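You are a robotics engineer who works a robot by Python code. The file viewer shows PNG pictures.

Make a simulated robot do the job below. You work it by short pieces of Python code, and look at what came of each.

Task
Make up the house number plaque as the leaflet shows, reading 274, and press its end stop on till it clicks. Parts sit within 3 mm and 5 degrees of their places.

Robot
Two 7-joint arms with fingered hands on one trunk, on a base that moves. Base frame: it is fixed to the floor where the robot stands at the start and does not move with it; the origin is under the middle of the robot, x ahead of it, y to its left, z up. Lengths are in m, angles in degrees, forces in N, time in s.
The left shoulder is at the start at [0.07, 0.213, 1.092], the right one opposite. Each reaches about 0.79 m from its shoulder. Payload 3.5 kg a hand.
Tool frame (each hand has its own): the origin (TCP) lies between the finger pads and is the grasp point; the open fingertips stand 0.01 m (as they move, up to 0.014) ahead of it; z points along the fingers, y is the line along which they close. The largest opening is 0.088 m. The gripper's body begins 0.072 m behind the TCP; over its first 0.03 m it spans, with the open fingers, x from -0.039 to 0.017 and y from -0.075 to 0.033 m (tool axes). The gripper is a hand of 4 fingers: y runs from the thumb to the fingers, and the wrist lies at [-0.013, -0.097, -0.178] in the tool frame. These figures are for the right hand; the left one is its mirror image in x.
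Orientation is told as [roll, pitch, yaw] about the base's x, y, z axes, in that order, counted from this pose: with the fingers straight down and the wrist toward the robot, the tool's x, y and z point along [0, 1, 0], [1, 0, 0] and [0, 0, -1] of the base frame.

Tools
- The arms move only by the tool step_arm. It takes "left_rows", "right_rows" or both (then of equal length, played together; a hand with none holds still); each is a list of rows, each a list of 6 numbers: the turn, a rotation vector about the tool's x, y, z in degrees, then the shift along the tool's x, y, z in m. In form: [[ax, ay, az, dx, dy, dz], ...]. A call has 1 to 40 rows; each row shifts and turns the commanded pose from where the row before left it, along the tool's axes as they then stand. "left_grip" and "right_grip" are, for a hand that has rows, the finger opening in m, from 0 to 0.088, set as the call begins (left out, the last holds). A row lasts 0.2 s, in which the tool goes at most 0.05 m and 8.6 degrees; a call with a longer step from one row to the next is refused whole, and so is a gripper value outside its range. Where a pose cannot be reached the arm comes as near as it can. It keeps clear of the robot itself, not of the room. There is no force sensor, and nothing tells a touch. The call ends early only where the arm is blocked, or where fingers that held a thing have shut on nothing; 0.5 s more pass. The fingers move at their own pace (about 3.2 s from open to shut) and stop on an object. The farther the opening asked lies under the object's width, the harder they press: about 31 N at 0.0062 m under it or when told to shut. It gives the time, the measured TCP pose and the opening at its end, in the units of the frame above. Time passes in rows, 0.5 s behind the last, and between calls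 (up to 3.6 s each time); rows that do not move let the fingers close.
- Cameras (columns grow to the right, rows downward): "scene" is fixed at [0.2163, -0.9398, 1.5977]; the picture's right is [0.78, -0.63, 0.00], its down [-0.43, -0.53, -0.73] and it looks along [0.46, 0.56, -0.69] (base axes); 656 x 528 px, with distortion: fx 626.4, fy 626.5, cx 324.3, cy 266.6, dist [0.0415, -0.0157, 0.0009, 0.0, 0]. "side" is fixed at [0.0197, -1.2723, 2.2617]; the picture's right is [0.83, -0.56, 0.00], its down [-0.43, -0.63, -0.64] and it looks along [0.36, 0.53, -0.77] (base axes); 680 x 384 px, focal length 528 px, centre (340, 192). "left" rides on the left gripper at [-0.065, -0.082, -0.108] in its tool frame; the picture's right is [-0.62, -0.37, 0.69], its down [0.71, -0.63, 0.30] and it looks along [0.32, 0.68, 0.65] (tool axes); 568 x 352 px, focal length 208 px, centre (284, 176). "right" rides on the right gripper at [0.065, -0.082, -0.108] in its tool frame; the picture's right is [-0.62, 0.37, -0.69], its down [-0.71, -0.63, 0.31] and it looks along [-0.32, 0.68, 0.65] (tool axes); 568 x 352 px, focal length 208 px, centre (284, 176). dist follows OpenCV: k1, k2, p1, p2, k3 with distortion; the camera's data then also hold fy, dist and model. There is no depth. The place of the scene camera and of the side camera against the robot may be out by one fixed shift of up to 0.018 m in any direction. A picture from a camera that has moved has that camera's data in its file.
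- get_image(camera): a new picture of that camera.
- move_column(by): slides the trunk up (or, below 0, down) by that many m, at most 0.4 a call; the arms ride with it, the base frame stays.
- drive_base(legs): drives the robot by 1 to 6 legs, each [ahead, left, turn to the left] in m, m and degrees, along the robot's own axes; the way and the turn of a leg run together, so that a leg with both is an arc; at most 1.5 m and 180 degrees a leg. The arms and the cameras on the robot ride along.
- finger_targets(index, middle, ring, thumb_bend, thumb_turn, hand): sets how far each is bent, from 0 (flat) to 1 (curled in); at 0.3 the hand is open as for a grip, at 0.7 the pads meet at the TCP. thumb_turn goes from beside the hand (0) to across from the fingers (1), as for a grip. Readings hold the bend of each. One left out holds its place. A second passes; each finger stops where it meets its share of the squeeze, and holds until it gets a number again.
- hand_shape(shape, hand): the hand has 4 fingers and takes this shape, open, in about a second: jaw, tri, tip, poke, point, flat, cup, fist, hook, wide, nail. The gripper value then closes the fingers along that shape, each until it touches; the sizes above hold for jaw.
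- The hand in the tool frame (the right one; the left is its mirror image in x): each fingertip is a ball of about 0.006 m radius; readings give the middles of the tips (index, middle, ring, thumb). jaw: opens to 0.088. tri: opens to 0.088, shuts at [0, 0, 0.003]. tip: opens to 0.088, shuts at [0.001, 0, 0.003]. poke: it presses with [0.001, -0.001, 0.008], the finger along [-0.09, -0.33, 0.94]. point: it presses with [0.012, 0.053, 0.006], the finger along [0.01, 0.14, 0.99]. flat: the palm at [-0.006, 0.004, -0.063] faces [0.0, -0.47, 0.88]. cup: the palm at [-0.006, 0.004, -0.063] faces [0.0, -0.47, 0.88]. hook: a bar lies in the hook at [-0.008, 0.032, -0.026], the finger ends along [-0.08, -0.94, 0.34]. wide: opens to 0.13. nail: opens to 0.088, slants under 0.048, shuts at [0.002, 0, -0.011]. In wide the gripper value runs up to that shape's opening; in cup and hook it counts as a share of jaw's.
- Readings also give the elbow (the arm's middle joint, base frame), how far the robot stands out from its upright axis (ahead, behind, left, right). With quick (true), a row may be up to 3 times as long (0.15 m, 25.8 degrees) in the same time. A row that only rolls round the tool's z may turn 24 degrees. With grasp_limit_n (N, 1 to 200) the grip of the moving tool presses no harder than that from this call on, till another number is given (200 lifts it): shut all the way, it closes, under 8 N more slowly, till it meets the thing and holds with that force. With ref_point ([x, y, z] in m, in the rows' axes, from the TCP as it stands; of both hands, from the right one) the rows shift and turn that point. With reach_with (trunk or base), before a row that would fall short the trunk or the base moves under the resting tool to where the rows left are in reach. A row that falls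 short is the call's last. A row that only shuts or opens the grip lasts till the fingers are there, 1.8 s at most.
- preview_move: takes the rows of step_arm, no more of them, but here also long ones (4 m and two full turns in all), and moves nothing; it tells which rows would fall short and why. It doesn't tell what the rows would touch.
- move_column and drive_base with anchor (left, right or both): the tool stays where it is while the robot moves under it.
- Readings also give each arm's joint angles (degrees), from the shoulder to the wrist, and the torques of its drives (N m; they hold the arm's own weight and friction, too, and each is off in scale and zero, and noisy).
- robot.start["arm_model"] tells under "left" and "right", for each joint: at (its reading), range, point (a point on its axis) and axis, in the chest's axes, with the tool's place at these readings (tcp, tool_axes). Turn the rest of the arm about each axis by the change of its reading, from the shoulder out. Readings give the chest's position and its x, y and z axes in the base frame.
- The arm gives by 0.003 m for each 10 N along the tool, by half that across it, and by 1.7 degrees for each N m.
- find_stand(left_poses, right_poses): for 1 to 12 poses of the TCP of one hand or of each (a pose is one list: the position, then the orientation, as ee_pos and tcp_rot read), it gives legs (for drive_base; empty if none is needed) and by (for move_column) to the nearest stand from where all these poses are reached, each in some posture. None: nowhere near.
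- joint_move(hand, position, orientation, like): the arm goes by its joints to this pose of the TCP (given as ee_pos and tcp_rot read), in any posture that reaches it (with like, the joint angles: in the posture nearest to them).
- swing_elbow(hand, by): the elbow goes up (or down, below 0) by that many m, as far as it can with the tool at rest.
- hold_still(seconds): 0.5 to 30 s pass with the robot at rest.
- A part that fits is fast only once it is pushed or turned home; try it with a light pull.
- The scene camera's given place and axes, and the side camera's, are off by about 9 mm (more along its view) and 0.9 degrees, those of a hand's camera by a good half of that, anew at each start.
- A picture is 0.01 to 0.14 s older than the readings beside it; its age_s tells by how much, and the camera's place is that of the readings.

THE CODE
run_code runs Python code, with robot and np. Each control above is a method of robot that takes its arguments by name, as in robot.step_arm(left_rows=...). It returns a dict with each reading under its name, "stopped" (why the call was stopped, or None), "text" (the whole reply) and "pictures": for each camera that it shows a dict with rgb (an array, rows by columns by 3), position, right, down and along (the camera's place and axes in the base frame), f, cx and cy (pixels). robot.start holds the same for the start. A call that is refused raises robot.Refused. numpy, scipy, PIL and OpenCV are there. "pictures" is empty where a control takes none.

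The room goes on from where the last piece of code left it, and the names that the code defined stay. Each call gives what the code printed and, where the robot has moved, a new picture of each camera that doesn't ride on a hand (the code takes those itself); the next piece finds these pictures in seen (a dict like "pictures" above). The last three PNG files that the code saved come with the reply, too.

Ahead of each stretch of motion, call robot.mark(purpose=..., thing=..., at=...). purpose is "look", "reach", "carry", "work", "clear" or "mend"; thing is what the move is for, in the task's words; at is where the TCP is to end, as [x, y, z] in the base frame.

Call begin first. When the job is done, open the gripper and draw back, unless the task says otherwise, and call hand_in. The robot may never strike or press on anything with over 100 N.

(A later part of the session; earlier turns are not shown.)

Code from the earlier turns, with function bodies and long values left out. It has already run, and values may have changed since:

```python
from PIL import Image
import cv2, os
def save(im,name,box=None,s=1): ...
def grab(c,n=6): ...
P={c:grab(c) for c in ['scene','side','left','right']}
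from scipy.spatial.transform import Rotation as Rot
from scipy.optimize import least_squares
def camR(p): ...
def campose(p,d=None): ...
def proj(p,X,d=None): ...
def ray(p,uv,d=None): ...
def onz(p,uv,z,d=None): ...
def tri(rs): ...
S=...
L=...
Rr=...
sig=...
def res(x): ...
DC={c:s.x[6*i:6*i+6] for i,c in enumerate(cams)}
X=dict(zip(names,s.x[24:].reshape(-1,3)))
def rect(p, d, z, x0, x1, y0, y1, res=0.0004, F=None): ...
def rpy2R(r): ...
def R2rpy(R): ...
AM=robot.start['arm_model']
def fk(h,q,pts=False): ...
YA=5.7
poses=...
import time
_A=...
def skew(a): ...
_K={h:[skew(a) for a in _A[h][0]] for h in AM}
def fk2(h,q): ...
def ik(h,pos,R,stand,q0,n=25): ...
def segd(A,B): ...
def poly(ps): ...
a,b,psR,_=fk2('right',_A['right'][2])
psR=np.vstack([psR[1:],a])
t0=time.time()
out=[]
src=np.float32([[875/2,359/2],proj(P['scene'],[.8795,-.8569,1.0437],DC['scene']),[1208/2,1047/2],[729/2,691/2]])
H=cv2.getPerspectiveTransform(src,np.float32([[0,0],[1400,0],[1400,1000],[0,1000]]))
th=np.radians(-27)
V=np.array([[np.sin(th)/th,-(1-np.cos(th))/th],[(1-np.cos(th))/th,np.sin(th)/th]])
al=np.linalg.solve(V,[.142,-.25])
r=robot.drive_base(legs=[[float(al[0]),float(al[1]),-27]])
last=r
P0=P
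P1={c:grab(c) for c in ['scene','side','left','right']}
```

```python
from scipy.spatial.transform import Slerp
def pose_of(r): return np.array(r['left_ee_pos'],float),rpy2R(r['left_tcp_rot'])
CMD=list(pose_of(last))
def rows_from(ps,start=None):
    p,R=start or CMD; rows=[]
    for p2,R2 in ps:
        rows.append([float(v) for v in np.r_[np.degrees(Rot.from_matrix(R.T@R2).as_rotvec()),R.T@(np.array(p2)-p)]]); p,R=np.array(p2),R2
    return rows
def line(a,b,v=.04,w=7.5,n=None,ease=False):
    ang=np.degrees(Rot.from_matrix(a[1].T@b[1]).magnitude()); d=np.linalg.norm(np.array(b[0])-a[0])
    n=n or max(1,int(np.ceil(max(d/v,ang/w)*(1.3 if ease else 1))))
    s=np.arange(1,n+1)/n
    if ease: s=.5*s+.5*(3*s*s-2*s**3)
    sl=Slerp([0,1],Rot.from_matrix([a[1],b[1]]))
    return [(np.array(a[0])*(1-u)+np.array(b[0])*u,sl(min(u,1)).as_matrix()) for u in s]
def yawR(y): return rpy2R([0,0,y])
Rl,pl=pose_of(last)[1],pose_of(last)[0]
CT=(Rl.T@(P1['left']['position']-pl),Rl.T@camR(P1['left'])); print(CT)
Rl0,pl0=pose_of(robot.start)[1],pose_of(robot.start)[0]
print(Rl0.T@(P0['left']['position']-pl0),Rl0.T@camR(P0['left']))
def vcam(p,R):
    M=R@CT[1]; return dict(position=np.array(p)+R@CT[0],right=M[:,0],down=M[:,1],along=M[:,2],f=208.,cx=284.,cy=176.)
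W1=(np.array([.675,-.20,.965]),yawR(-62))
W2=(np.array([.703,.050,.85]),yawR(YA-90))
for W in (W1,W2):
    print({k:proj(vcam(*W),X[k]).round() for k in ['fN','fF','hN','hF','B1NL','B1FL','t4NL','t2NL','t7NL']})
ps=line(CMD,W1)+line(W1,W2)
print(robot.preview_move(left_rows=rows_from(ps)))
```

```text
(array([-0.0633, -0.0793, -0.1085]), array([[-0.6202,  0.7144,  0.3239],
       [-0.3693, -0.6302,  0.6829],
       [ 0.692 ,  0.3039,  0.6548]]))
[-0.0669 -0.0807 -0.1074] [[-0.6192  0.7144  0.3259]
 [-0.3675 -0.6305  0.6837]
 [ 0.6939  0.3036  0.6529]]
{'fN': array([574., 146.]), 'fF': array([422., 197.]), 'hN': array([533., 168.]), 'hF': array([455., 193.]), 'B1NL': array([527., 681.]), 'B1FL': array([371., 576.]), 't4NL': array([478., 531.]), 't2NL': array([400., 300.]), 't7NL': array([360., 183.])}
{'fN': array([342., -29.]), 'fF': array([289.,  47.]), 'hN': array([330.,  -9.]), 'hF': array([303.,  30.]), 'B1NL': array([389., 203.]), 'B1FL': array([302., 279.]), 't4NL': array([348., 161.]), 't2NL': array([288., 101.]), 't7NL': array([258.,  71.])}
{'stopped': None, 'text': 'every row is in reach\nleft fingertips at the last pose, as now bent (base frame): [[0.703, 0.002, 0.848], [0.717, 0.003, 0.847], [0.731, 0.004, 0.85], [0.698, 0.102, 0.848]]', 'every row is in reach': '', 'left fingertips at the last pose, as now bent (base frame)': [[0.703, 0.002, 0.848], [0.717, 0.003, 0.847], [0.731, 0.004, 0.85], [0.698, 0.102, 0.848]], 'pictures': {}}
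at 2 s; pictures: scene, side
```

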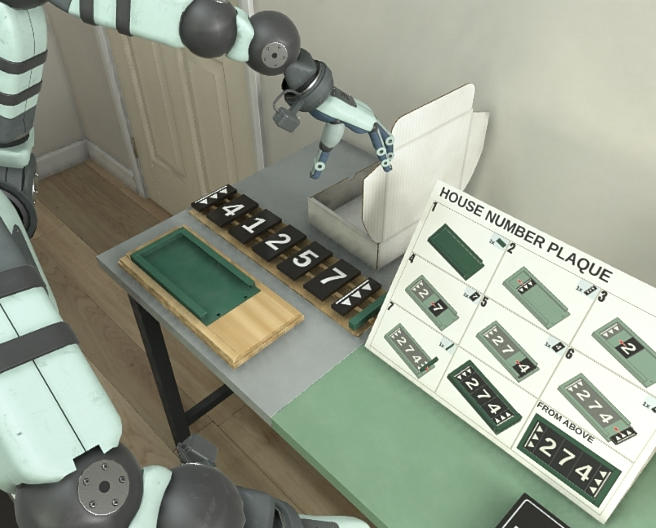

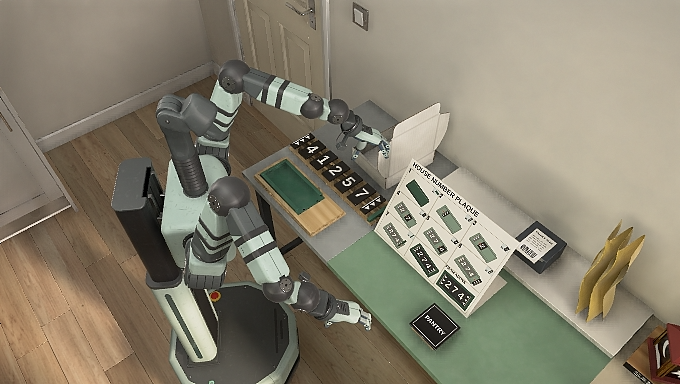

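```python
LOG=[]
def show(r):
    print('t',r['time'],'stopped',r['stopped'],'pos',r['left_ee_pos'],'rot',r['left_tcp_rot'],'open',r['left_opening'],'| cmd',CMD[0].round(4),R2rpy(CMD[1]).round(2))
    print('  tips',r['left_fingertips'],'bend',r['left_bend'])
    print('  q',r['left_joint angles'],'tau',r['left_joint torques'],'chest',r['chest position'])
def go(ps,grip=None,**kw):
    global CMD,last
    a=dict(left_rows=rows_from(ps),**kw)
    if grip is not None: a['left_grip']=float(grip)
    r=robot.step_arm(**a); CMD=[np.array(ps[-1][0]),ps[-1][1]]; last=r; show(r)
    if r['stopped'] or not r['text'].startswith('time'): print(r['text'][:600])
    LOG.append((CMD,{k:v for k,v in r.items() if k!='pictures'}))
    return r
VW={}
def snap(n,cam='left'):
    p=grab(cam); p['cmd']=list(CMD); p['rd']={k:v for k,v in last.items() if k!='pictures'}; VW[n]=p
    if cam=='left':
        a,R=pose_of(last); print('cam in cmd',CMD[1].T@(p['position']-CMD[0]),'in read',R.T@(p['position']-a),'rot vs cmd',np.degrees(Rot.from_matrix(CMD[1].T@camR(p)@CT[1].T).as_rotvec()).round(2))
    return p
r=robot.hand_shape(shape='tri',hand='left'); last=r; show(r)
snap('v1')
W1=(np.array([.675,-.15,.945]),yawR(-70))
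go(line(CMD,W1,v=.045,ease=True),grip=.06)
p=snap('v2'); save(p['rgb'],'l.png',None,2.5); save(p['rgb'],'l2.png',(330,30,568,260),5)
```

```text
t 3.3 stopped None pos [0.6808, -0.4027, 1.1098] rot [0.0, 0.1, -26.9] open 0.0863 | cmd [ 0.6803 -0.4033  1.1099] [  0.1   0.1 -27.1]
  tips [[-0.0068, 0.0491, 0.0018], [0.0071, 0.0497, 0.0031], [0.0207, -0.006, -0.0421], [0.0006, -0.0502, 0.0005]] bend [0.31, 0.3, 0.92, 0.3, 0.97]
  q [162.0, 2.3, 24.3, 94.4, 24.7, -30.9, -0.6] tau [10.8, 1.95, 0.84, -5.93, -0.07, 0.37, 0.07] chest [0.143, -0.2495, 1.0905]
cam in cmd [-0.0632 -0.0808 -0.1087] in read [-0.0638 -0.0812 -0.1087] rot vs cmd [-0.12 -0.09 -0.06]
t 6.3 stopped None pos [0.6763, -0.1462, 0.9448] rot [-0.2, 0.0, -70.0] open 0.0626 | cmd [ 0.675 -0.15   0.945] [  0.   0. -70.]
  tips [[-0.0066, 0.0359, 0.0033], [0.008, 0.0364, 0.0023], [0.0206, -0.006, -0.0473], [-0.0009, -0.0375, 0.0028]] bend [0.42, 0.43, 0.95, 0.41, 0.99]
  q [169.5, 38.0, -21.0, 117.0, -6.8, -27.2, -73.7] tau [7.85, -8.28, 3.3, -3.29, -0.74, 0.01, 0.1] chest [0.1427, -0.2474, 1.0907]
cam in cmd [-0.0617 -0.0833 -0.1092] in read [-0.0646 -0.0802 -0.1092] rot vs cmd [-0.1  -0.17 -0.05]
at 6 s; pictures: scene, side, l.png, l2.png
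```

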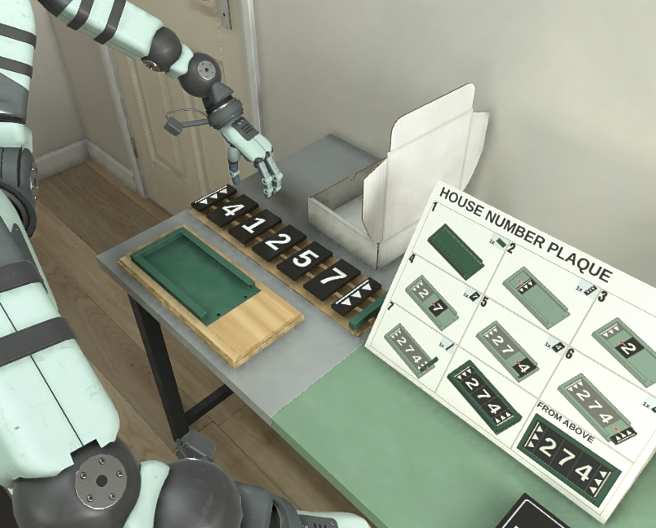

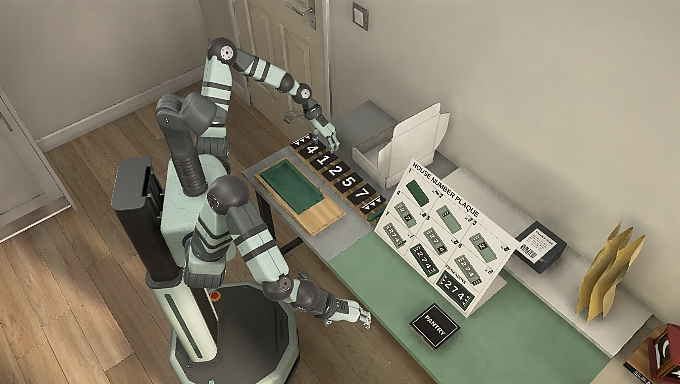

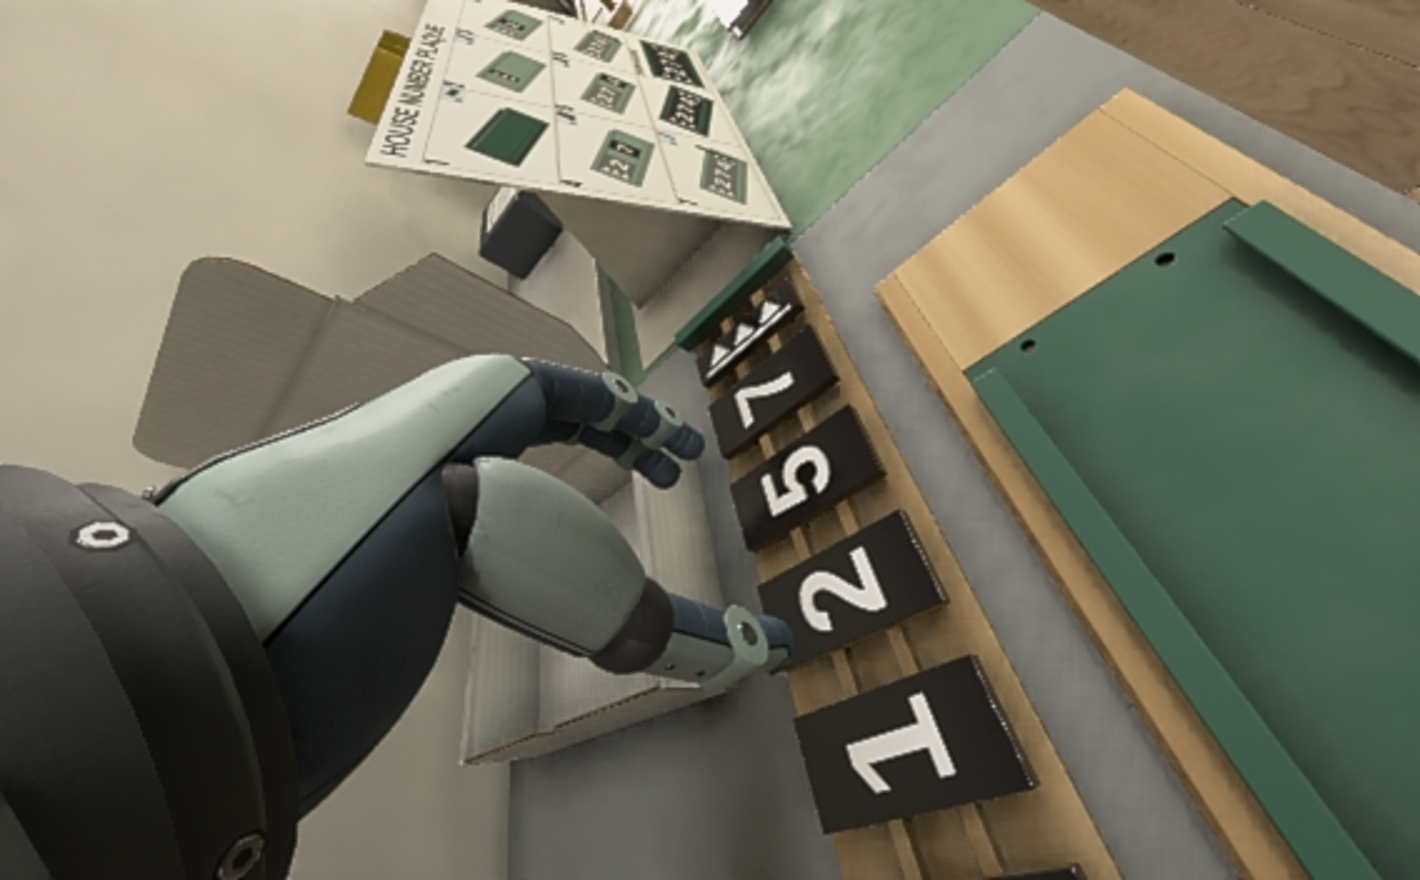

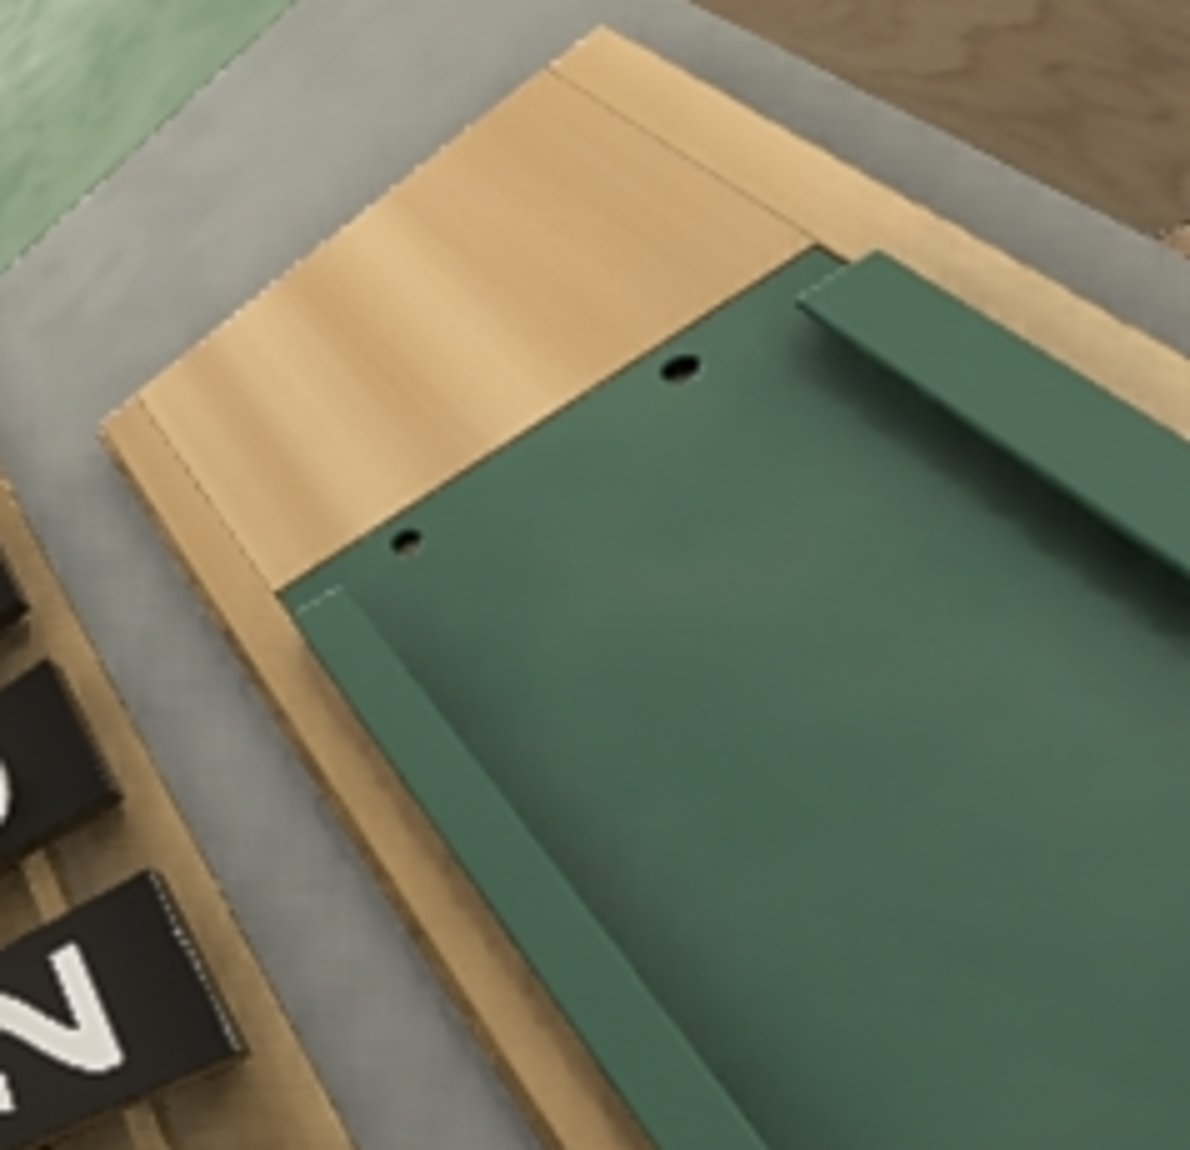

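```python
VW['s2']=grab('scene')
W2=(np.array([.704,.049,.845]),yawR(YA-90))
ps=line(CMD,W2,v=.04,ease=True)
pv=robot.preview_move(left_rows=rows_from(ps)); print(pv['text'])
if 'every row' in pv['text']:
    go(ps,grip=.042)
    p=snap('v3'); VW['s3']=grab('scene'); save(p['rgb'],'l.png',None,2.5); save(p['rgb'],'l2.png',(230,70,480,330),5)
    save(VW['s3']['rgb'],'s.png',(100,110,330,330),5)
```

```text
every row is in reach
left fingertips at the last pose, as now bent (base frame): [[0.701, 0.014, 0.841], [0.715, 0.016, 0.841], [0.724, 0.059, 0.891], [0.7, 0.088, 0.841]]
t 9.0 stopped None pos [0.7051, 0.0516, 0.8437] rot [-0.1, -0.3, -84.4] open 0.0412 | cmd [0.704 0.049 0.845] [  0.    0.  -84.3]
  tips [[-0.0071, 0.0256, 0.0037], [0.0073, 0.0275, 0.003], [0.0216, -0.0055, -0.0458], [-0.0007, -0.0269, 0.0034]] bend [0.51, 0.51, 0.95, 0.52, 1.0]
  q [149.8, 55.7, -41.6, 81.1, -35.4, -53.2, -93.8] tau [6.5, -11.35, 1.94, -3.8, -0.68, -0.15, 0.11] chest [0.1431, -0.2481, 1.0918]
cam in cmd [-0.0632 -0.0848 -0.1069] in read [-0.0649 -0.0816 -0.1085] rot vs cmd [-0.38 -0.16 -0.01]
at 9 s; pictures: scene, side, l.png, l2.png, s.png
```

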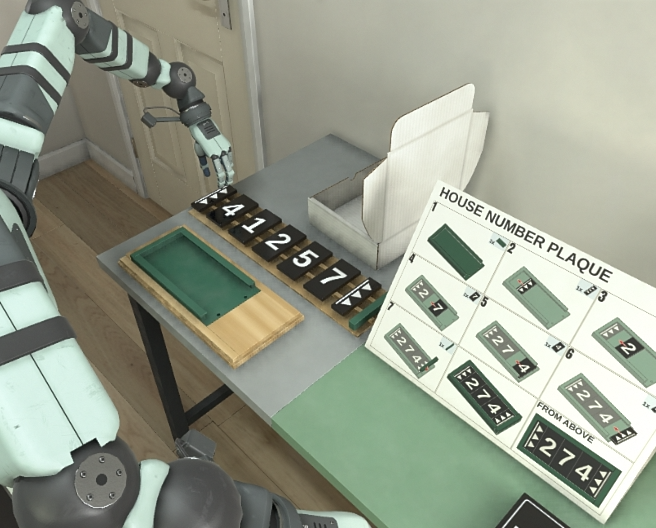

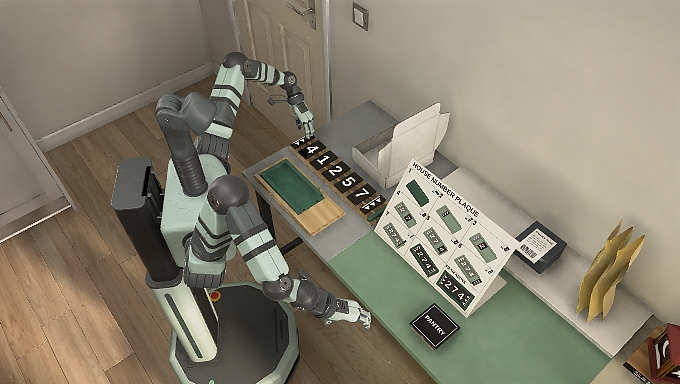

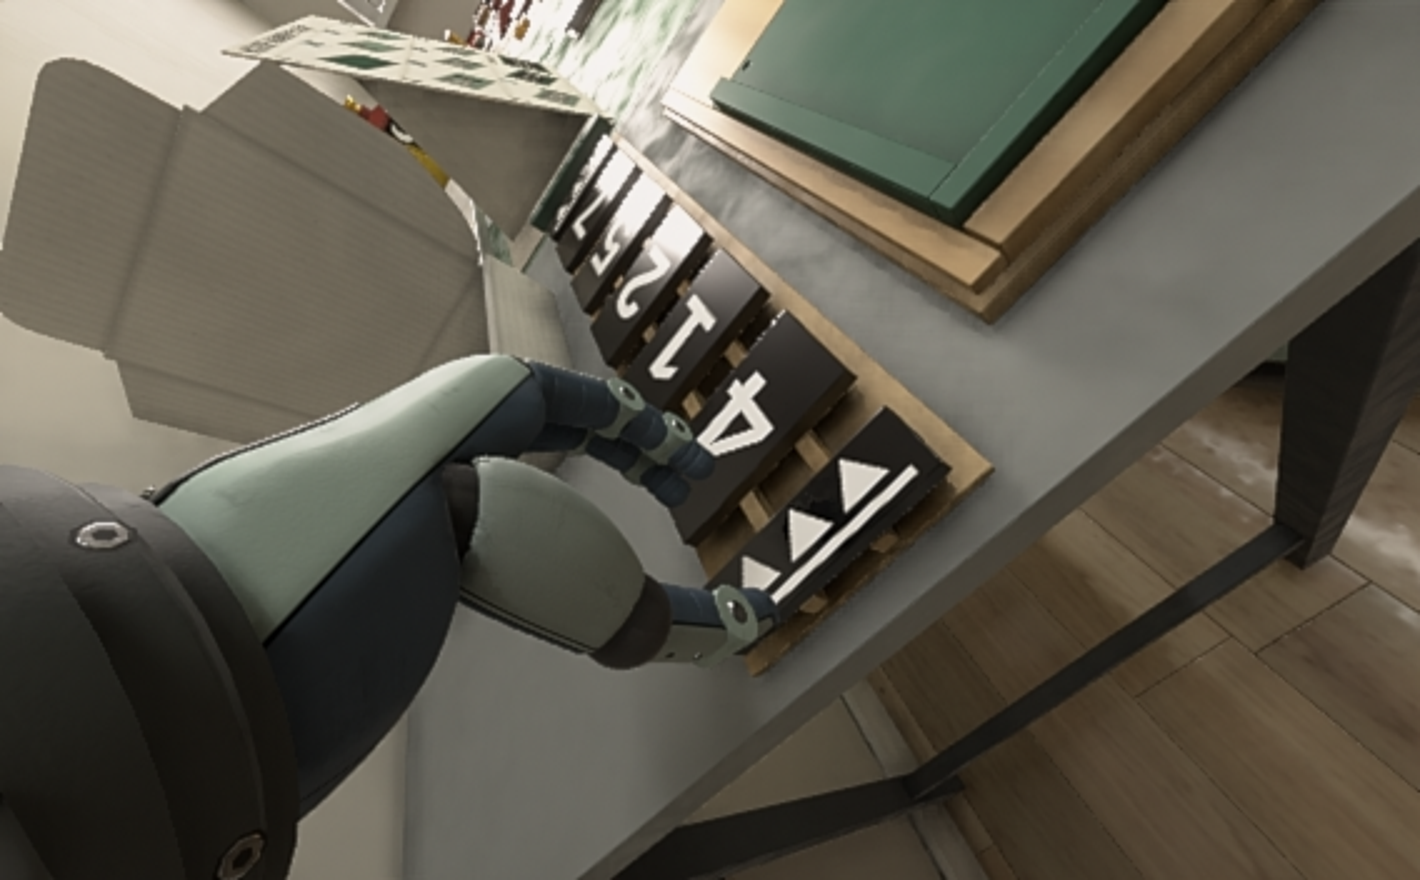

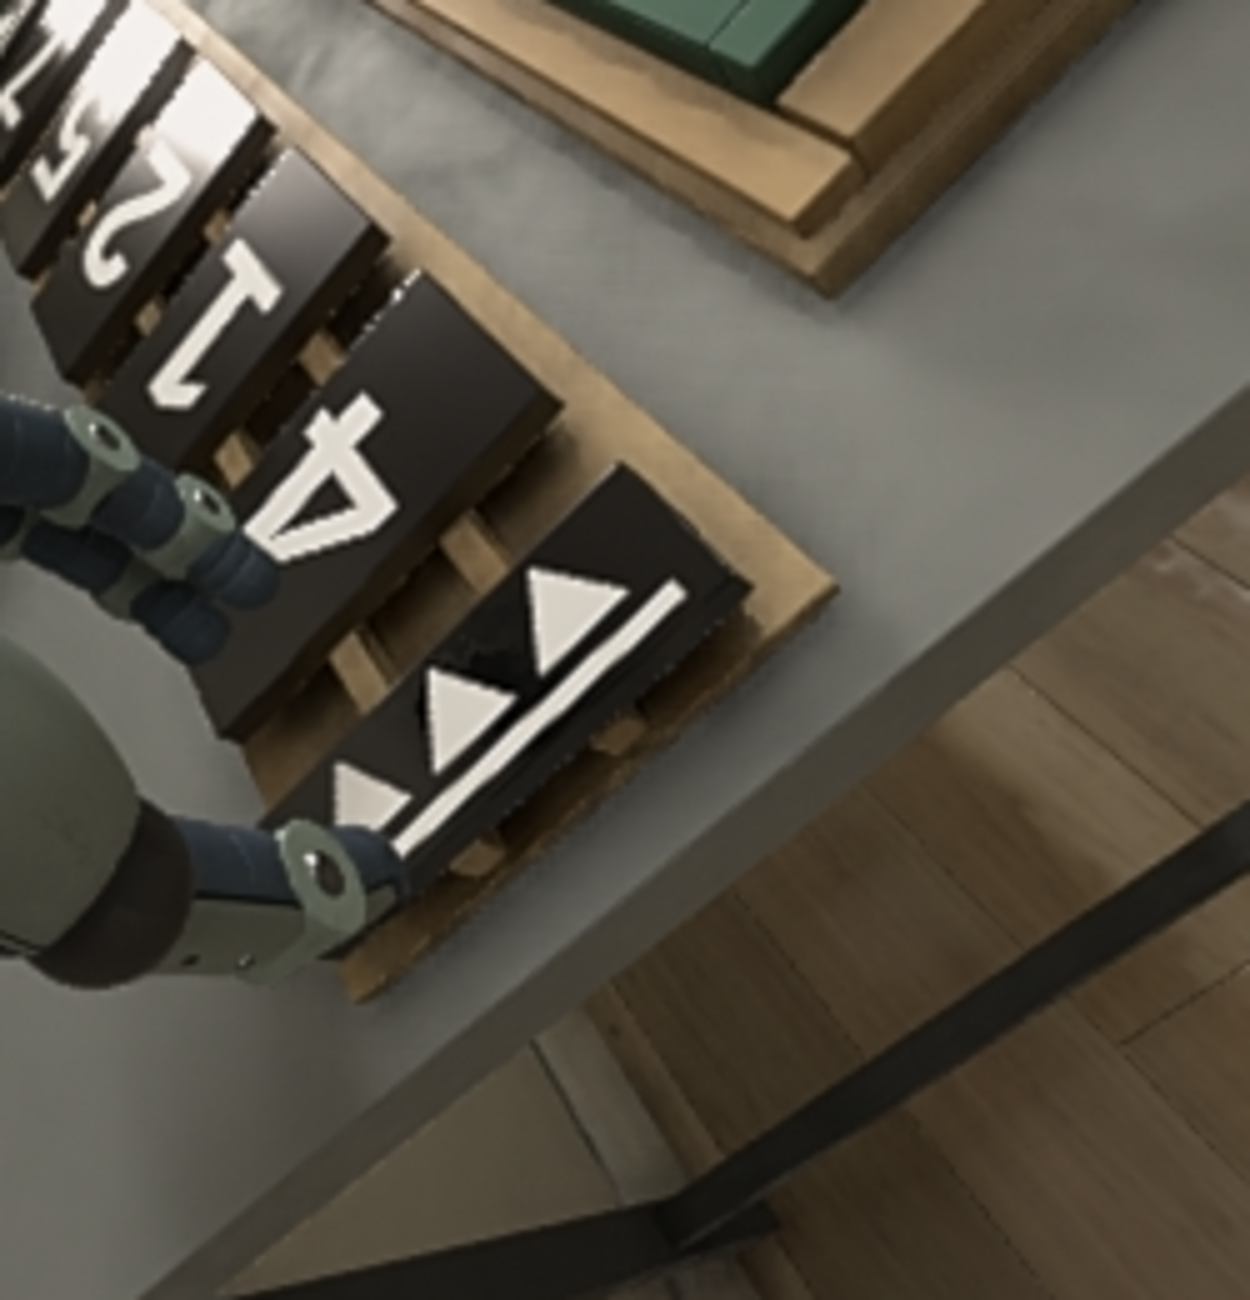

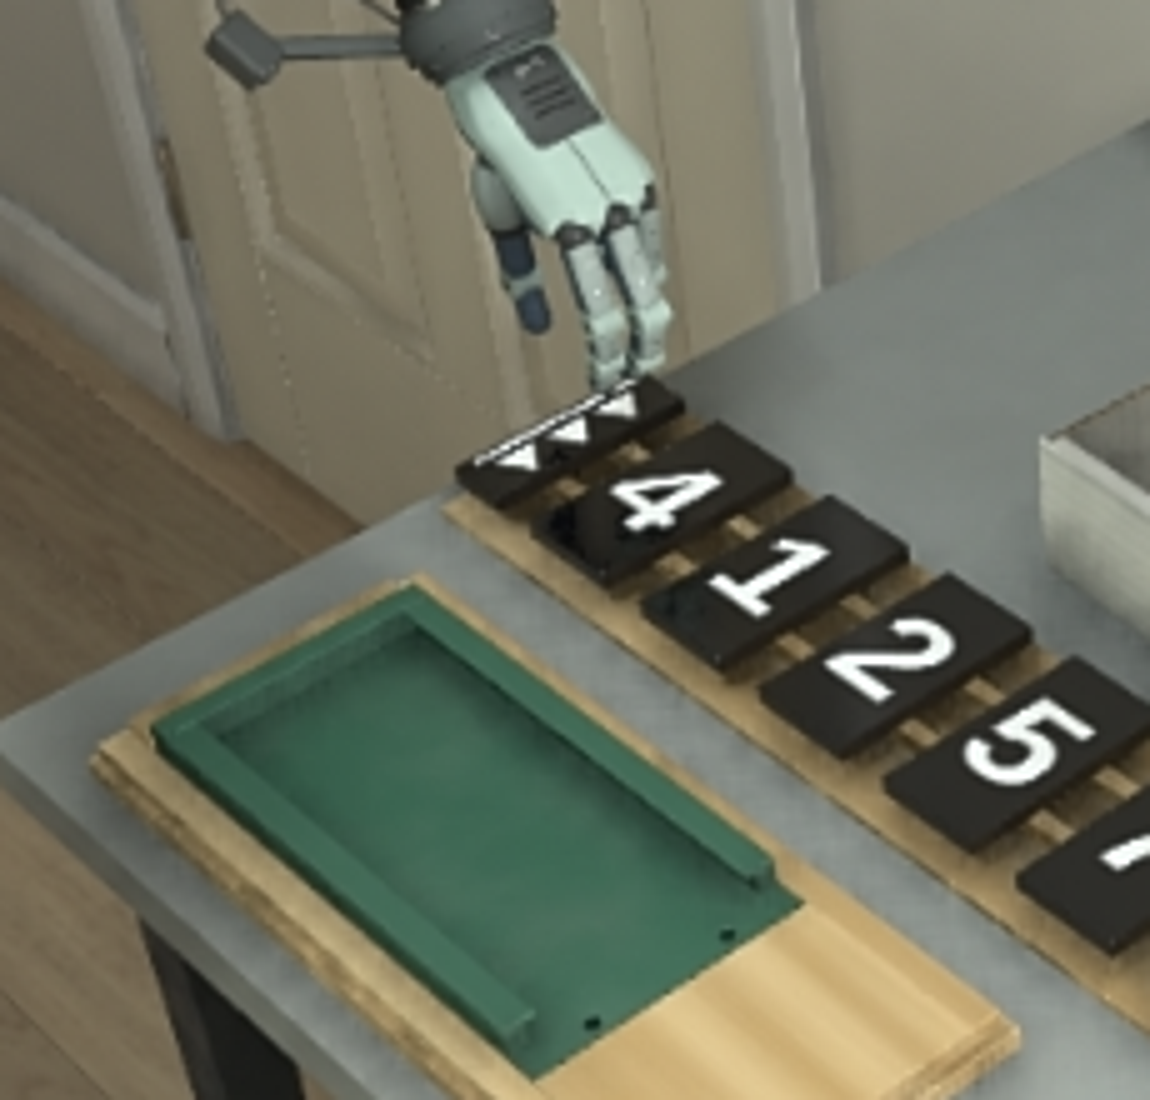

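```python
VW['v0']=P0['left']; VW['r0']=P0['right']; VW['s1']=P1['scene']; VW['d1']=P1['side']
OB=[]
def add(v,D,o=(0,0),s=1):
    for k,uv in D.items(): OB.append((v,k,np.array(uv,float)/s+o))
add('s1',{k:v for k,v in S.items() if k[0] in 'tB'},(130,170),5)
add('v0',{k:v for k,v in L.items() if k[0]!='j'},(340,0),5)
add('r0',{k:v for k,v in Rr.items() if k[0]!='j'},(60,0),5)
add('v2',dict(hN=(680,367),hF=(406,542),fN=(817,243),fF=(276,595),rNo=(879,250),rNi=(797,299),rFo=(297,612),rFi=(342,587),t2NR=(152,870),t2NL=(240,1051),t5NR=(46,659),t5NL=(117,799)),(330,30),5)
add('v2',dict(t1NR=(973,655),t1NL=(1033,786),t1FL=(824,834),t1FR=(793,719),t2FR=(758,586),t5FL=(750,551),t5FR=(731,486),t7FL=(723,459),t7FR=(709,404),t7NR=(812,325),t7NL=(838,380)),s=2.5)
add('v3',dict(B1NR=(620,461),B1NL=(752,588),t4NR=(422,269),t4NL=(566,404),t4FL=(222,735),t1NL=(390,237),t1NR=(290,147),t2FL=(68,378),cF=(749,72)),(230,70),5)
add('v3',dict(hF=(746,64),rFo=(710,98),rFi=(721,78),iF=(955,167)),s=2.5)
add('s1',dict(cF=(412,587),cN=(152,727),iF=(408,620)),(100,110),5)
add('s1',dict(hN=(399,625),hF=(777,380),fN=(232,790),fF=(995,287),rNo=(160,645),rNi=(235,597),rFo=(903,168),rFi=(833,212)),(190,270),14)
add('v0',dict(cF=(525,930),cN=(990,1208),iF=(595,925),iN=(962,1133)),(340,0),5)
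add('v1',dict(t7NR=(977,714),t7NL=(959,786),t7FR=(853,651),t7FL=(835,711),t5NR=(947,825),t5FR=(829,738),t5FL=(809,802),B2NR=(996,642),B2NL=(987,681),B2FR=(869,591),B2FL=(861,624)),s=2.5)
TN=['B1','t4','t1','t2','t5','t7','B2']
M=dict(fx=.562,fy=-.248,fa=.1,z0=.794,h=.010,Wf=.06,wi=.045,ve=.015,Li=.22,Lo=.232,uh=.03,vh=.0075,zt=.797,Lt=.05,Wd=.0245,Wb=.014,T=.006)
for t in TN:
    c=np.mean([X[t+k] for k in ('NL','NR','FL','FR')],0); M[t+'x']=c[0];M[t+'y']=c[1];M[t+'a']=.1
def loc(x,y,a,u,v,z): return np.array([x+u*np.cos(a)-v*np.sin(a),y+u*np.sin(a)+v*np.cos(a),z])
def pts(m):
    D={}; F=lambda u,v,z: loc(m['fx'],m['fy'],m['fa'],u,v,m['z0']+z)
    for n,s in (('N',-1),('F',1)):
        D['h'+n]=F(s*m['uh'],m['vh'],0); D['f'+n]=F(s*m['Wf'],0,0)
        D['r'+n+'o']=F(s*m['Wf'],m['ve'],m['h']); D['r'+n+'i']=F(s*m['wi'],m['ve'],m['h'])
        D['c'+n]=F(s*m['Wf'],m['Lo'],m['h']); D['i'+n]=F(s*m['wi'],m['Li'],m['h'])
        D['b'+n]=F(s*m['Wf'],m['Lo'],0)
        for t in TN:
            w=m['Wb'] if t[0]=='B' else m['Wd']
            for l,s2 in (('L',1),('R',-1)):
                D[t+n+l]=loc(m[t+'x'],m[t+'y'],m[t+'a'],s*m['Lt'],s2*w,m['zt'])
                D[t+n+l+'b']=D[t+n+l]-[0,0,m['T']]
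    return D
MT={'left':np.zeros(6)}; DV={}
EO=[] # edge obs: (view,A,B,uv array)
TO=[] # tool-frame points: (xyz,uv,sigma)
NOM=dict(position=np.array([-.065,-.082,-.108]),right=CT[1][:,0],down=CT[1][:,1],along=CT[1][:,2],f=208.,cx=284.,cy=176.)
def dof(v): return DV.get(v,np.zeros(6))+(MT['left'] if v[0]=='v' else 0)
def BA(sp=.5,pr=True):
    global M
    vs=sorted({o[0] for o in OB}|{o[0] for o in EO}); ks=list(M); m0=np.array([M[k] for k in ks])
    sg={v:np.array([.001]*3+[np.radians(.12)]*3 if v[0]=='v' else [.003]*3+[np.radians(.35)]*3 if v[0]=='r' else sig['scene']) for v in vs}
    for v in ('v0',): sg[v]=np.array([.002]*3+[np.radians(.2)]*3)
    by={v:([o[1] for o in OB if o[0]==v],np.array([o[2] for o in OB if o[0]==v])) for v in vs}
    def un(x): return dict(zip(ks,x)),x[len(ks):len(ks)+6],{v:x[len(ks)+6+6*i:][:6] for i,v in enumerate(vs)}
    def f(x):
        m,mt,dv=un(x); D=pts(m); r=[]
        dd={v:dv[v]+(mt if v[0]=='v' else 0) for v in vs}
        for v in vs:
            if by[v][0]: r.append(((proj(VW[v],[D[k] for k in by[v][0]],dd[v])-by[v][1])/sp).ravel())
        for v,A,B,uv in EO:
            a,b=proj(VW[v],[D[A],D[B]],dd[v]); t=(b-a)/np.linalg.norm(b-a)
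            r.append(((uv-a)@[-t[1],t[0]])/.3)
        for xyz,uv,s_ in TO: r.append((proj(NOM,xyz,mt)-uv)/s_)
        r=np.concatenate(r); r=np.sign(r)*np.sqrt(8*(np.sqrt(1+r*r/4)-1))
        return np.concatenate([r]+[dv[v]/sg[v] for v in vs]+[mt/np.array([.003,.003,.005]+[np.radians(.35)]*3),(x[:len(ks)]-m0)/.05])
    s=least_squares(f,np.r_[m0,MT['left'],np.concatenate([DV.get(v,np.zeros(6)) for v in vs])],x_scale=.001)
    M,MT['left'],dv=un(s.x); DV.update(dv); sd=np.sqrt(np.diag(np.linalg.inv(s.jac.T@s.jac)))
    if pr:
        print('cost',s.cost,len(s.fun)-len(s.x)); print({k:(round(M[k],4),round(e*1000,1)) for k,e in zip(ks,sd)}.__repr__().replace('np.float64',''))
        print('mount',MT['left'][:3],np.degrees(MT['left'][3:]),sd[len(ks):len(ks)+6])
        for v in vs: print(v,DV[v][:3],np.degrees(DV[v][3:]))
BA()
def overlay(v,name,box,s,extra=None,d=None):
    p=VW[v]; d=dof(v) if d is None else d
    I=np.array(Image.fromarray(p['rgb']).crop(box).resize((int((box[2]-box[0])*s),int((box[3]-box[1])*s)),Image.BICUBIC))
    I=(255*(I/255.)**.7).astype(np.uint8)
    T=lambda uv: tuple(int(round(a)) for a in (np.array(uv)-box[:2])*s-.5)
    for k,x in (pts(M) if extra is None else extra).items():
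        if (x-p['position'])@p['along']>.02: cv2.circle(I,T(proj(p,x,d)),2,(255,0,0),-1)
    if 'rd' in p and v[0]=='v':
        for tp in p['rd']['left_fingertips']:
            tp=np.array(tp); c=campose(NOM,MT['left'])[1]; n=(tp-c)/np.linalg.norm(tp-c); a=np.cross(n,[0,0,1]);a/=np.linalg.norm(a);b=np.cross(n,a)
            for th in np.arange(0,6.28,.3): cv2.circle(I,T(proj(NOM,tp+.006*(a*np.cos(th)+b*np.sin(th)),MT['left'])),1,(255,255,0),-1)
    Image.fromarray(I).save(name)
overlay('v3','a.png',(240,110,400,280),8)
overlay('v2','b.png',(240,60,568,352),4)
```

```text
cost 150.77800944762484 272
{'fx': ((0.5552), (1.4)), 'fy': ((-0.2496), (1.4)), 'fa': ((0.0972), (2.9)), 'z0': ((0.7986), (2.6)), 'h': ((0.011), (0.5)), 'Wf': ((0.0594), (0.3)), 'wi': ((0.0464), (0.3)), 've': ((0.015), (0.5)), 'Li': ((0.224), (0.9)), 'Lo': ((0.2363), (0.9)), 'uh': ((0.0298), (0.3)), 'vh': ((0.0072), (0.4)), 'zt': ((0.8009), (2.6)), 'Lt': ((0.0494), (0.2)), 'Wd': ((0.0243), (0.1)), 'Wb': ((0.0145), (0.2)), 'T': ((0.006), (50.0)), 'B1x': ((0.6967), (1.4)), 'B1y': ((0.0483), (1.5)), 'B1a': ((0.1005), (7.7)), 't4x': ((0.7025), (1.4)), 't4y': ((-0.0139), (1.4)), 't4a': ((0.0998), (6.4)), 't1x': ((0.7102), (1.3)), 't1y': ((-0.0861), (1.4)), 't1a': ((0.099), (4.3)), 't2x': ((0.7169), (1.3)), 't2y': ((-0.1587), (1.4)), 't2a': ((0.0985), (5.0)), 't5x': ((0.7241), (1.4)), 't5y': ((-0.2306), (1.4)), 't5a': ((0.0957), (4.8)), 't7x': ((0.7311), (1.4)), 't7y': ((-0.3031), (1.5)), 't7a': ((0.0933), (5.2)), 'B2x': ((0.7373), (1.5)), 'B2y': ((-0.3638), (1.5)), 'B2a': ((0.0958), (6.7))}
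mount [ 0.0039  0.0007 -0.0072] [ 0.3653  0.363  -0.0162] [0.002  0.0016 0.0021 0.0027 0.0027 0.0025]
r0 [ 0.001   0.0006 -0.0019] [-0.1662 -0.6143 -0.1369]
s1 [0.0008 0.0034 0.0028] [ 0.3367 -0.8923  0.5098]
v0 [ 0.     -0.0011 -0.001 ] [-0.0038 -0.0395 -0.0283]
v1 [ 0.0006 -0.0002  0.0007] [0.1082 0.0763 0.03  ]
v2 [ 0.0006  0.0006 -0.0001] [-0.0383 -0.0023  0.0036]
v3 [-0.0007 -0.0001 -0.0006] [-0.0255 -0.0172 -0.0252]
at 9 s; pictures: a.png, b.png
```

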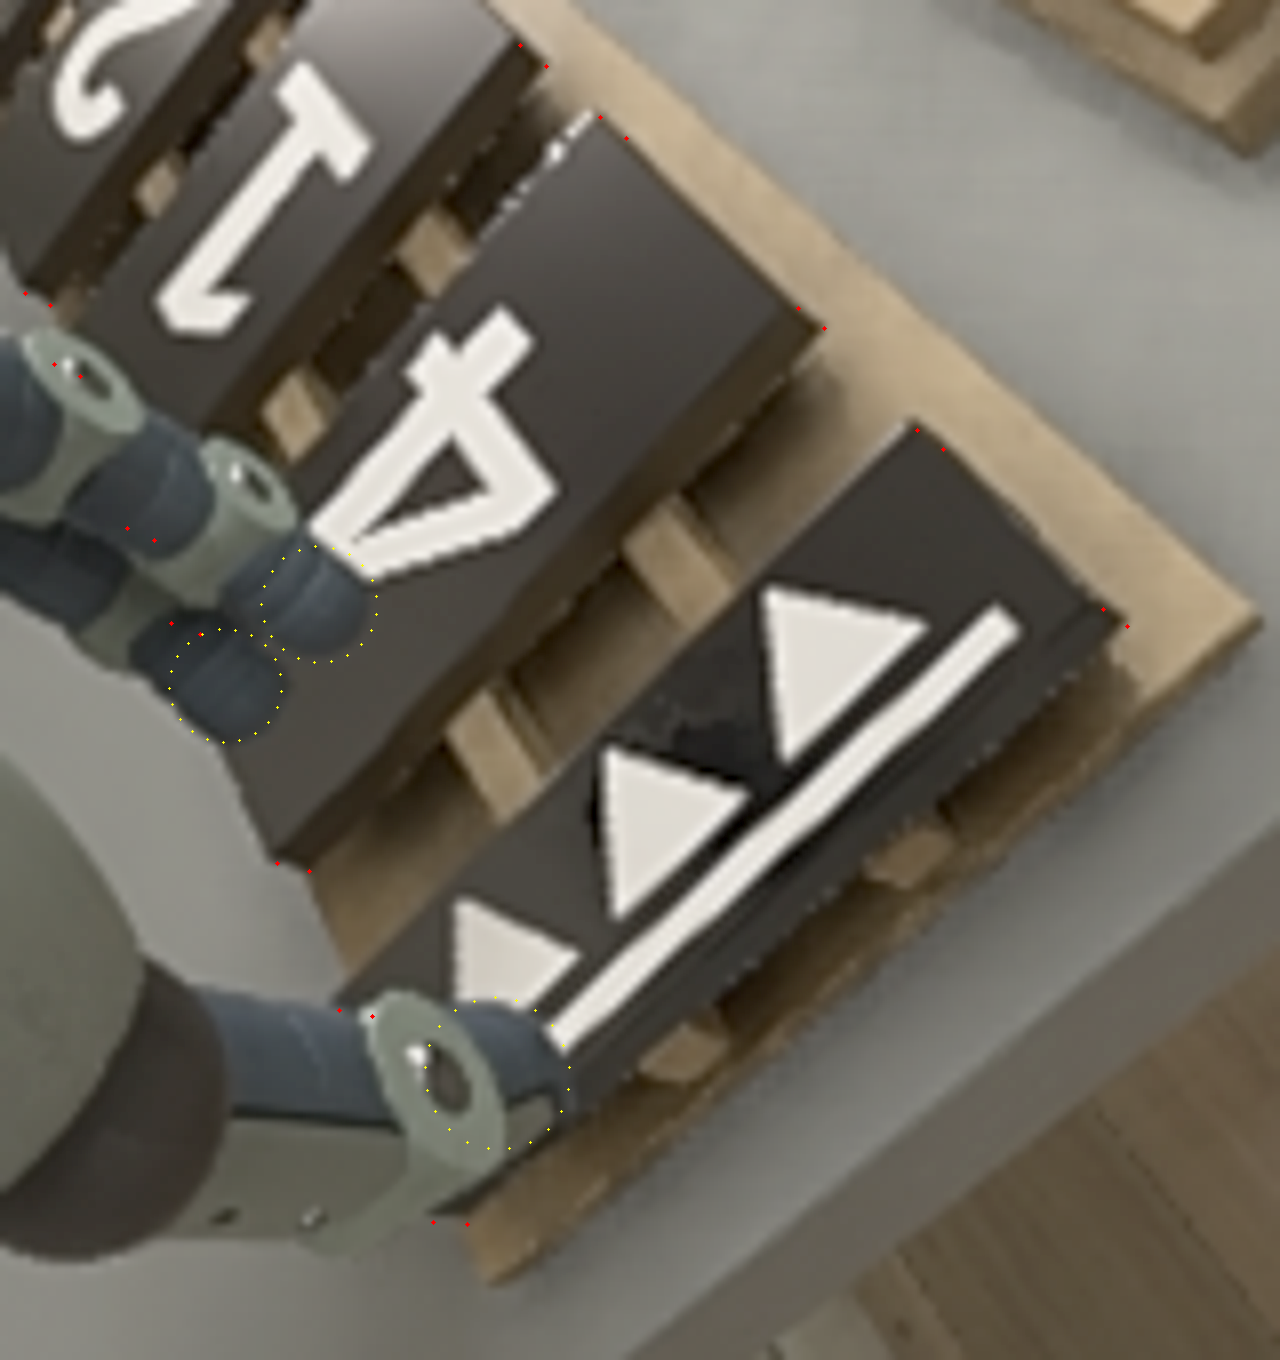

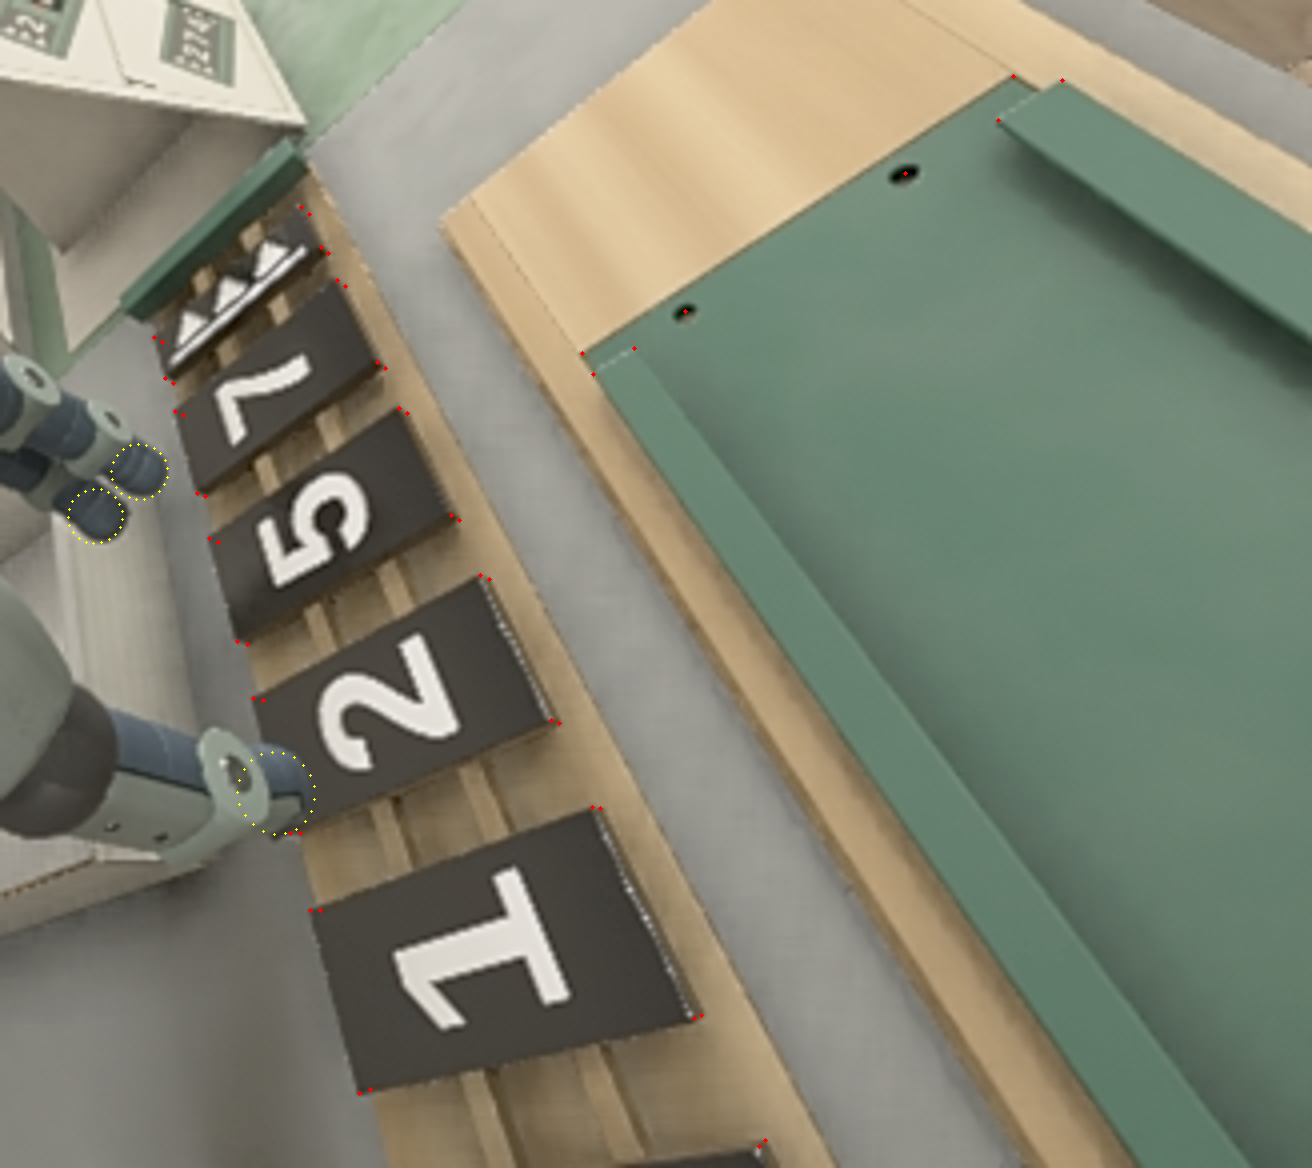

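```python
from scipy.ndimage import map_coordinates,gaussian_filter1d
from scipy.spatial import ConvexHull
OB[:]=[o for o in OB if not(o[0]=='v3' and o[1][0] in 'tB')]
add('v3',dict(t4NLb=(824,328),t4NL=(797,306),t4NR=(596,110),t4FL=(276,863),t4FLb=(309,871),B1NR=(912,418),B1NLb=(1123,620),B1NL=(1097,598),t1NLb=(546,64),t1NL=(521,42)),(240,110),8)
TO.clear()
for v,o,s_,uvs in (('v3',(240,110),8,[(318,600),(226,686),(497,1076)]),('v2',(240,60),4,[(139,467),(101,513),(273,785)])):
    for i,uv in zip((0,1,3),uvs): TO.append((np.array(VW[v]['rd']['left_fingertips'][i]),np.array(uv)/s_+o,1.0 if i<3 else 1.5))
def handmask(p):
    m=np.zeros((352,568),np.uint8)
    cv2.fillPoly(m,[np.int32([[0,180],[60,190],[190,135],[215,138],[225,175],[270,235],[285,285],[230,272],[185,245],[120,330],[120,352],[0,352]])],1)
    tp=p['rd']['left_fingertips']; u=proj(NOM,np.array(tp),MT['left'])
    for i in (0,1): cv2.polylines(m,[np.int32([[215,160],[245,160+14*i],u[i]+[-8,-6],u[i]])],False,1,24)
    cv2.polylines(m,[np.int32([[260,250],u[3]+[-10,3],u[3]])],False,1,30)
    return m
def edge_pts(p,a,b,rng=2.,step=3.,sign=1,thr=12,ch=None,mask=None,trim=2.):
    # normal n=(-ty,tx); sign=+1: brighter along n
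    g=p['rgb'].astype(float); g=g.mean(2) if ch is None else g@np.array(ch,float)
    Ln=np.linalg.norm(b-a)
    if Ln<2*trim+1 or Ln>3000: return np.zeros((0,2))
    t=(b-a)/Ln; n=np.array([-t[1],t[0]]); ss=np.arange(-rng-1,rng+1.01,.1); out=[]
    for l in np.arange(trim,Ln-trim,step):
        c=a+t*l
        if not(4<c[0]<g.shape[1]-4 and 4<c[1]<g.shape[0]-4): continue
        if mask is not None and mask[int(c[1]),int(c[0])]: continue
        q=c[None,None]+ss[None,:,None]*n+np.array([-1,0,1.])[:,None,None]*t-.5
        pr=map_coordinates(g,[q[...,1],q[...,0]],order=1).mean(0)
        d=gaussian_filter1d(pr,5,order=1)*10; d=np.abs(d) if sign==0 else d*sign
        i=np.argmax(d[10:-10])+10
        if d[i]>thr and 10<i<len(ss)-11: out.append(c+ss[i]*n)
    return np.array(out).reshape(-1,2)
def sil_edges(p,d,D,t,rng=2.,mask=None,thr=12,step=3.):
    ks=[t+a+b+c for a in 'NF' for b in 'LR' for c in ('','b')]
    if min((D[k]-p['position'])@p['along'] for k in ks)<.03: return []
    uv=proj(p,[D[k] for k in ks],d); h=ConvexHull(uv).vertices; out=[]
    for i,j in zip(h,np.roll(h,-1)):
        e=edge_pts(p,uv[i],uv[j],rng,step=step,sign=-1,mask=mask,thr=thr)
        if len(e)>=2: out.append((ks[i],ks[j],e))
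    return out
def frame_edges(p,d,D,rng=1.5,mask=None):
    out=[]; cam=campose(p,d)[1]; ca,sa=np.cos(M['fa']),np.sin(M['fa']); u=(cam[0]-M['fx'])*ca+(cam[1]-M['fy'])*sa; v=-(cam[0]-M['fx'])*sa+(cam[1]-M['fy'])*ca
    E=[('fN','fF'),('fN','bN') if u<-.06 else ('rNo','cN'),('fF','bF') if u>.06 else ('rFo','cF'),('bN','bF') if v>M['Lo'] else ('cN','cF')]
    for A,B in E:
        a,b=D[A],D[B]; da,db=(a-cam)@p['along'],(b-cam)@p['along']
        if max(da,db)<.05: continue
        if da<.04: a=a+(b-a)*(.04-da)/(db-da)
        elif db<.04: b=b+(a-b)*(.04-db)/(da-db)
        uv=proj(p,[a,b],d); e=edge_pts(p,uv[0],uv[1],rng,step=5,sign=0,mask=mask,thr=12)
        if len(e)>=2: out.append((A,B,e))
    return out
BA(pr=False)
for it in range(2):
    EO.clear(); D=pts(M)
    for v,ts in dict(s1=TN,v0=TN[:6],r0=TN[2:],v1=TN[4:],v2=TN[2:6],v3=TN[:2]).items():
        mk=handmask(VW[v]) if 'rd' in VW[v] else None
        for t in ts: EO+= [(v,)+e for e in sil_edges(VW[v],dof(v),D,t,1.5,mk,step=5)]
        EO+=[(v,)+e for e in frame_edges(VW[v],dof(v),D,mask=mk)]
    BA(pr=it==1)
def tcp_from(v,d=None):
    R,t=campose(VW[v],dof(v) if d is None else d); Rc,tc=campose(NOM,MT['left']); Rt=R@Rc.T
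    return t-Rt@tc,Rt
for v in ('v1','v2','v3'):
    a,R=tcp_from(v); print(v,a,R2rpy(R).round(2),'minus cmd',a-VW[v]['cmd'][0])
overlay('v3','a.png',(240,10,440,280),5)
```

```text
cost 422.92096959942415 1190
{'fx': ((0.5545), (1.0)), 'fy': ((-0.2506), (0.9)), 'fa': ((0.0964), (2.4)), 'z0': ((0.7994), (1.2)), 'h': ((0.0111), (0.2)), 'Wf': ((0.0601), (0.2)), 'wi': ((0.0462), (0.2)), 've': ((0.0159), (0.3)), 'Li': ((0.2252), (0.7)), 'Lo': ((0.2376), (0.6)), 'uh': ((0.0297), (0.3)), 'vh': ((0.008), (0.3)), 'zt': ((0.8022), (1.2)), 'Lt': ((0.0495), (0.1)), 'Wd': ((0.0246), (0.1)), 'Wb': ((0.0148), (0.1)), 'T': ((0.007), (0.1)), 'B1x': ((0.6957), (1.1)), 'B1y': ((0.0478), (0.9)), 'B1a': ((0.09), (3.2)), 't4x': ((0.7017), (1.0)), 't4y': ((-0.0142), (0.8)), 't4a': ((0.093), (3.6)), 't1x': ((0.7089), (1.0)), 't1y': ((-0.0864), (0.8)), 't1a': ((0.0945), (2.7)), 't2x': ((0.7158), (1.0)), 't2y': ((-0.1588), (0.8)), 't2a': ((0.0976), (3.2)), 't5x': ((0.723), (1.0)), 't5y': ((-0.2311), (0.8)), 't5a': ((0.0969), (3.1)), 't7x': ((0.73), (1.1)), 't7y': ((-0.3033), (0.9)), 't7a': ((0.0956), (3.3)), 'B2x': ((0.7358), (1.1)), 'B2y': ((-0.3635), (1.0)), 'B2a': ((0.0989), (4.0))}
mount [ 0.0037  0.0016 -0.008 ] [ 0.5552  0.4057 -0.0194] [0.0005 0.0005 0.0013 0.002  0.0018 0.002 ]
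r0 [ 0.0007  0.0008 -0.0014] [-0.1328 -0.6282 -0.1757]
s1 [-0.0006  0.0099  0.0086] [ 0.6813 -0.8867  0.4435]
v0 [ 0.0013 -0.0016  0.0012] [-0.0582  0.0177 -0.0779]
v1 [ 0.0001 -0.0002 -0.0002] [-0.0716  0.0259 -0.0353]
v2 [-0.0006  0.0008  0.0006] [ 0.1128  0.3073 -0.1306]
v3 [ 0.0006 -0.0006 -0.0009] [ 0.0718 -0.2873  0.1989]
v1 [ 0.6821 -0.4024  1.1107] [ -0.     0.03 -26.98] minus cmd [0.0018 0.0009 0.0008]
v2 [ 0.6778 -0.1477  0.9454] [ -0.5    0.   -70.03] minus cmd [0.0028 0.0023 0.0004]
v3 [0.7046 0.0512 0.8453] [  0.13  -0.57 -84.38] minus cmd [0.0006 0.0022 0.0003]
at 9 s; pictures: a.png
```

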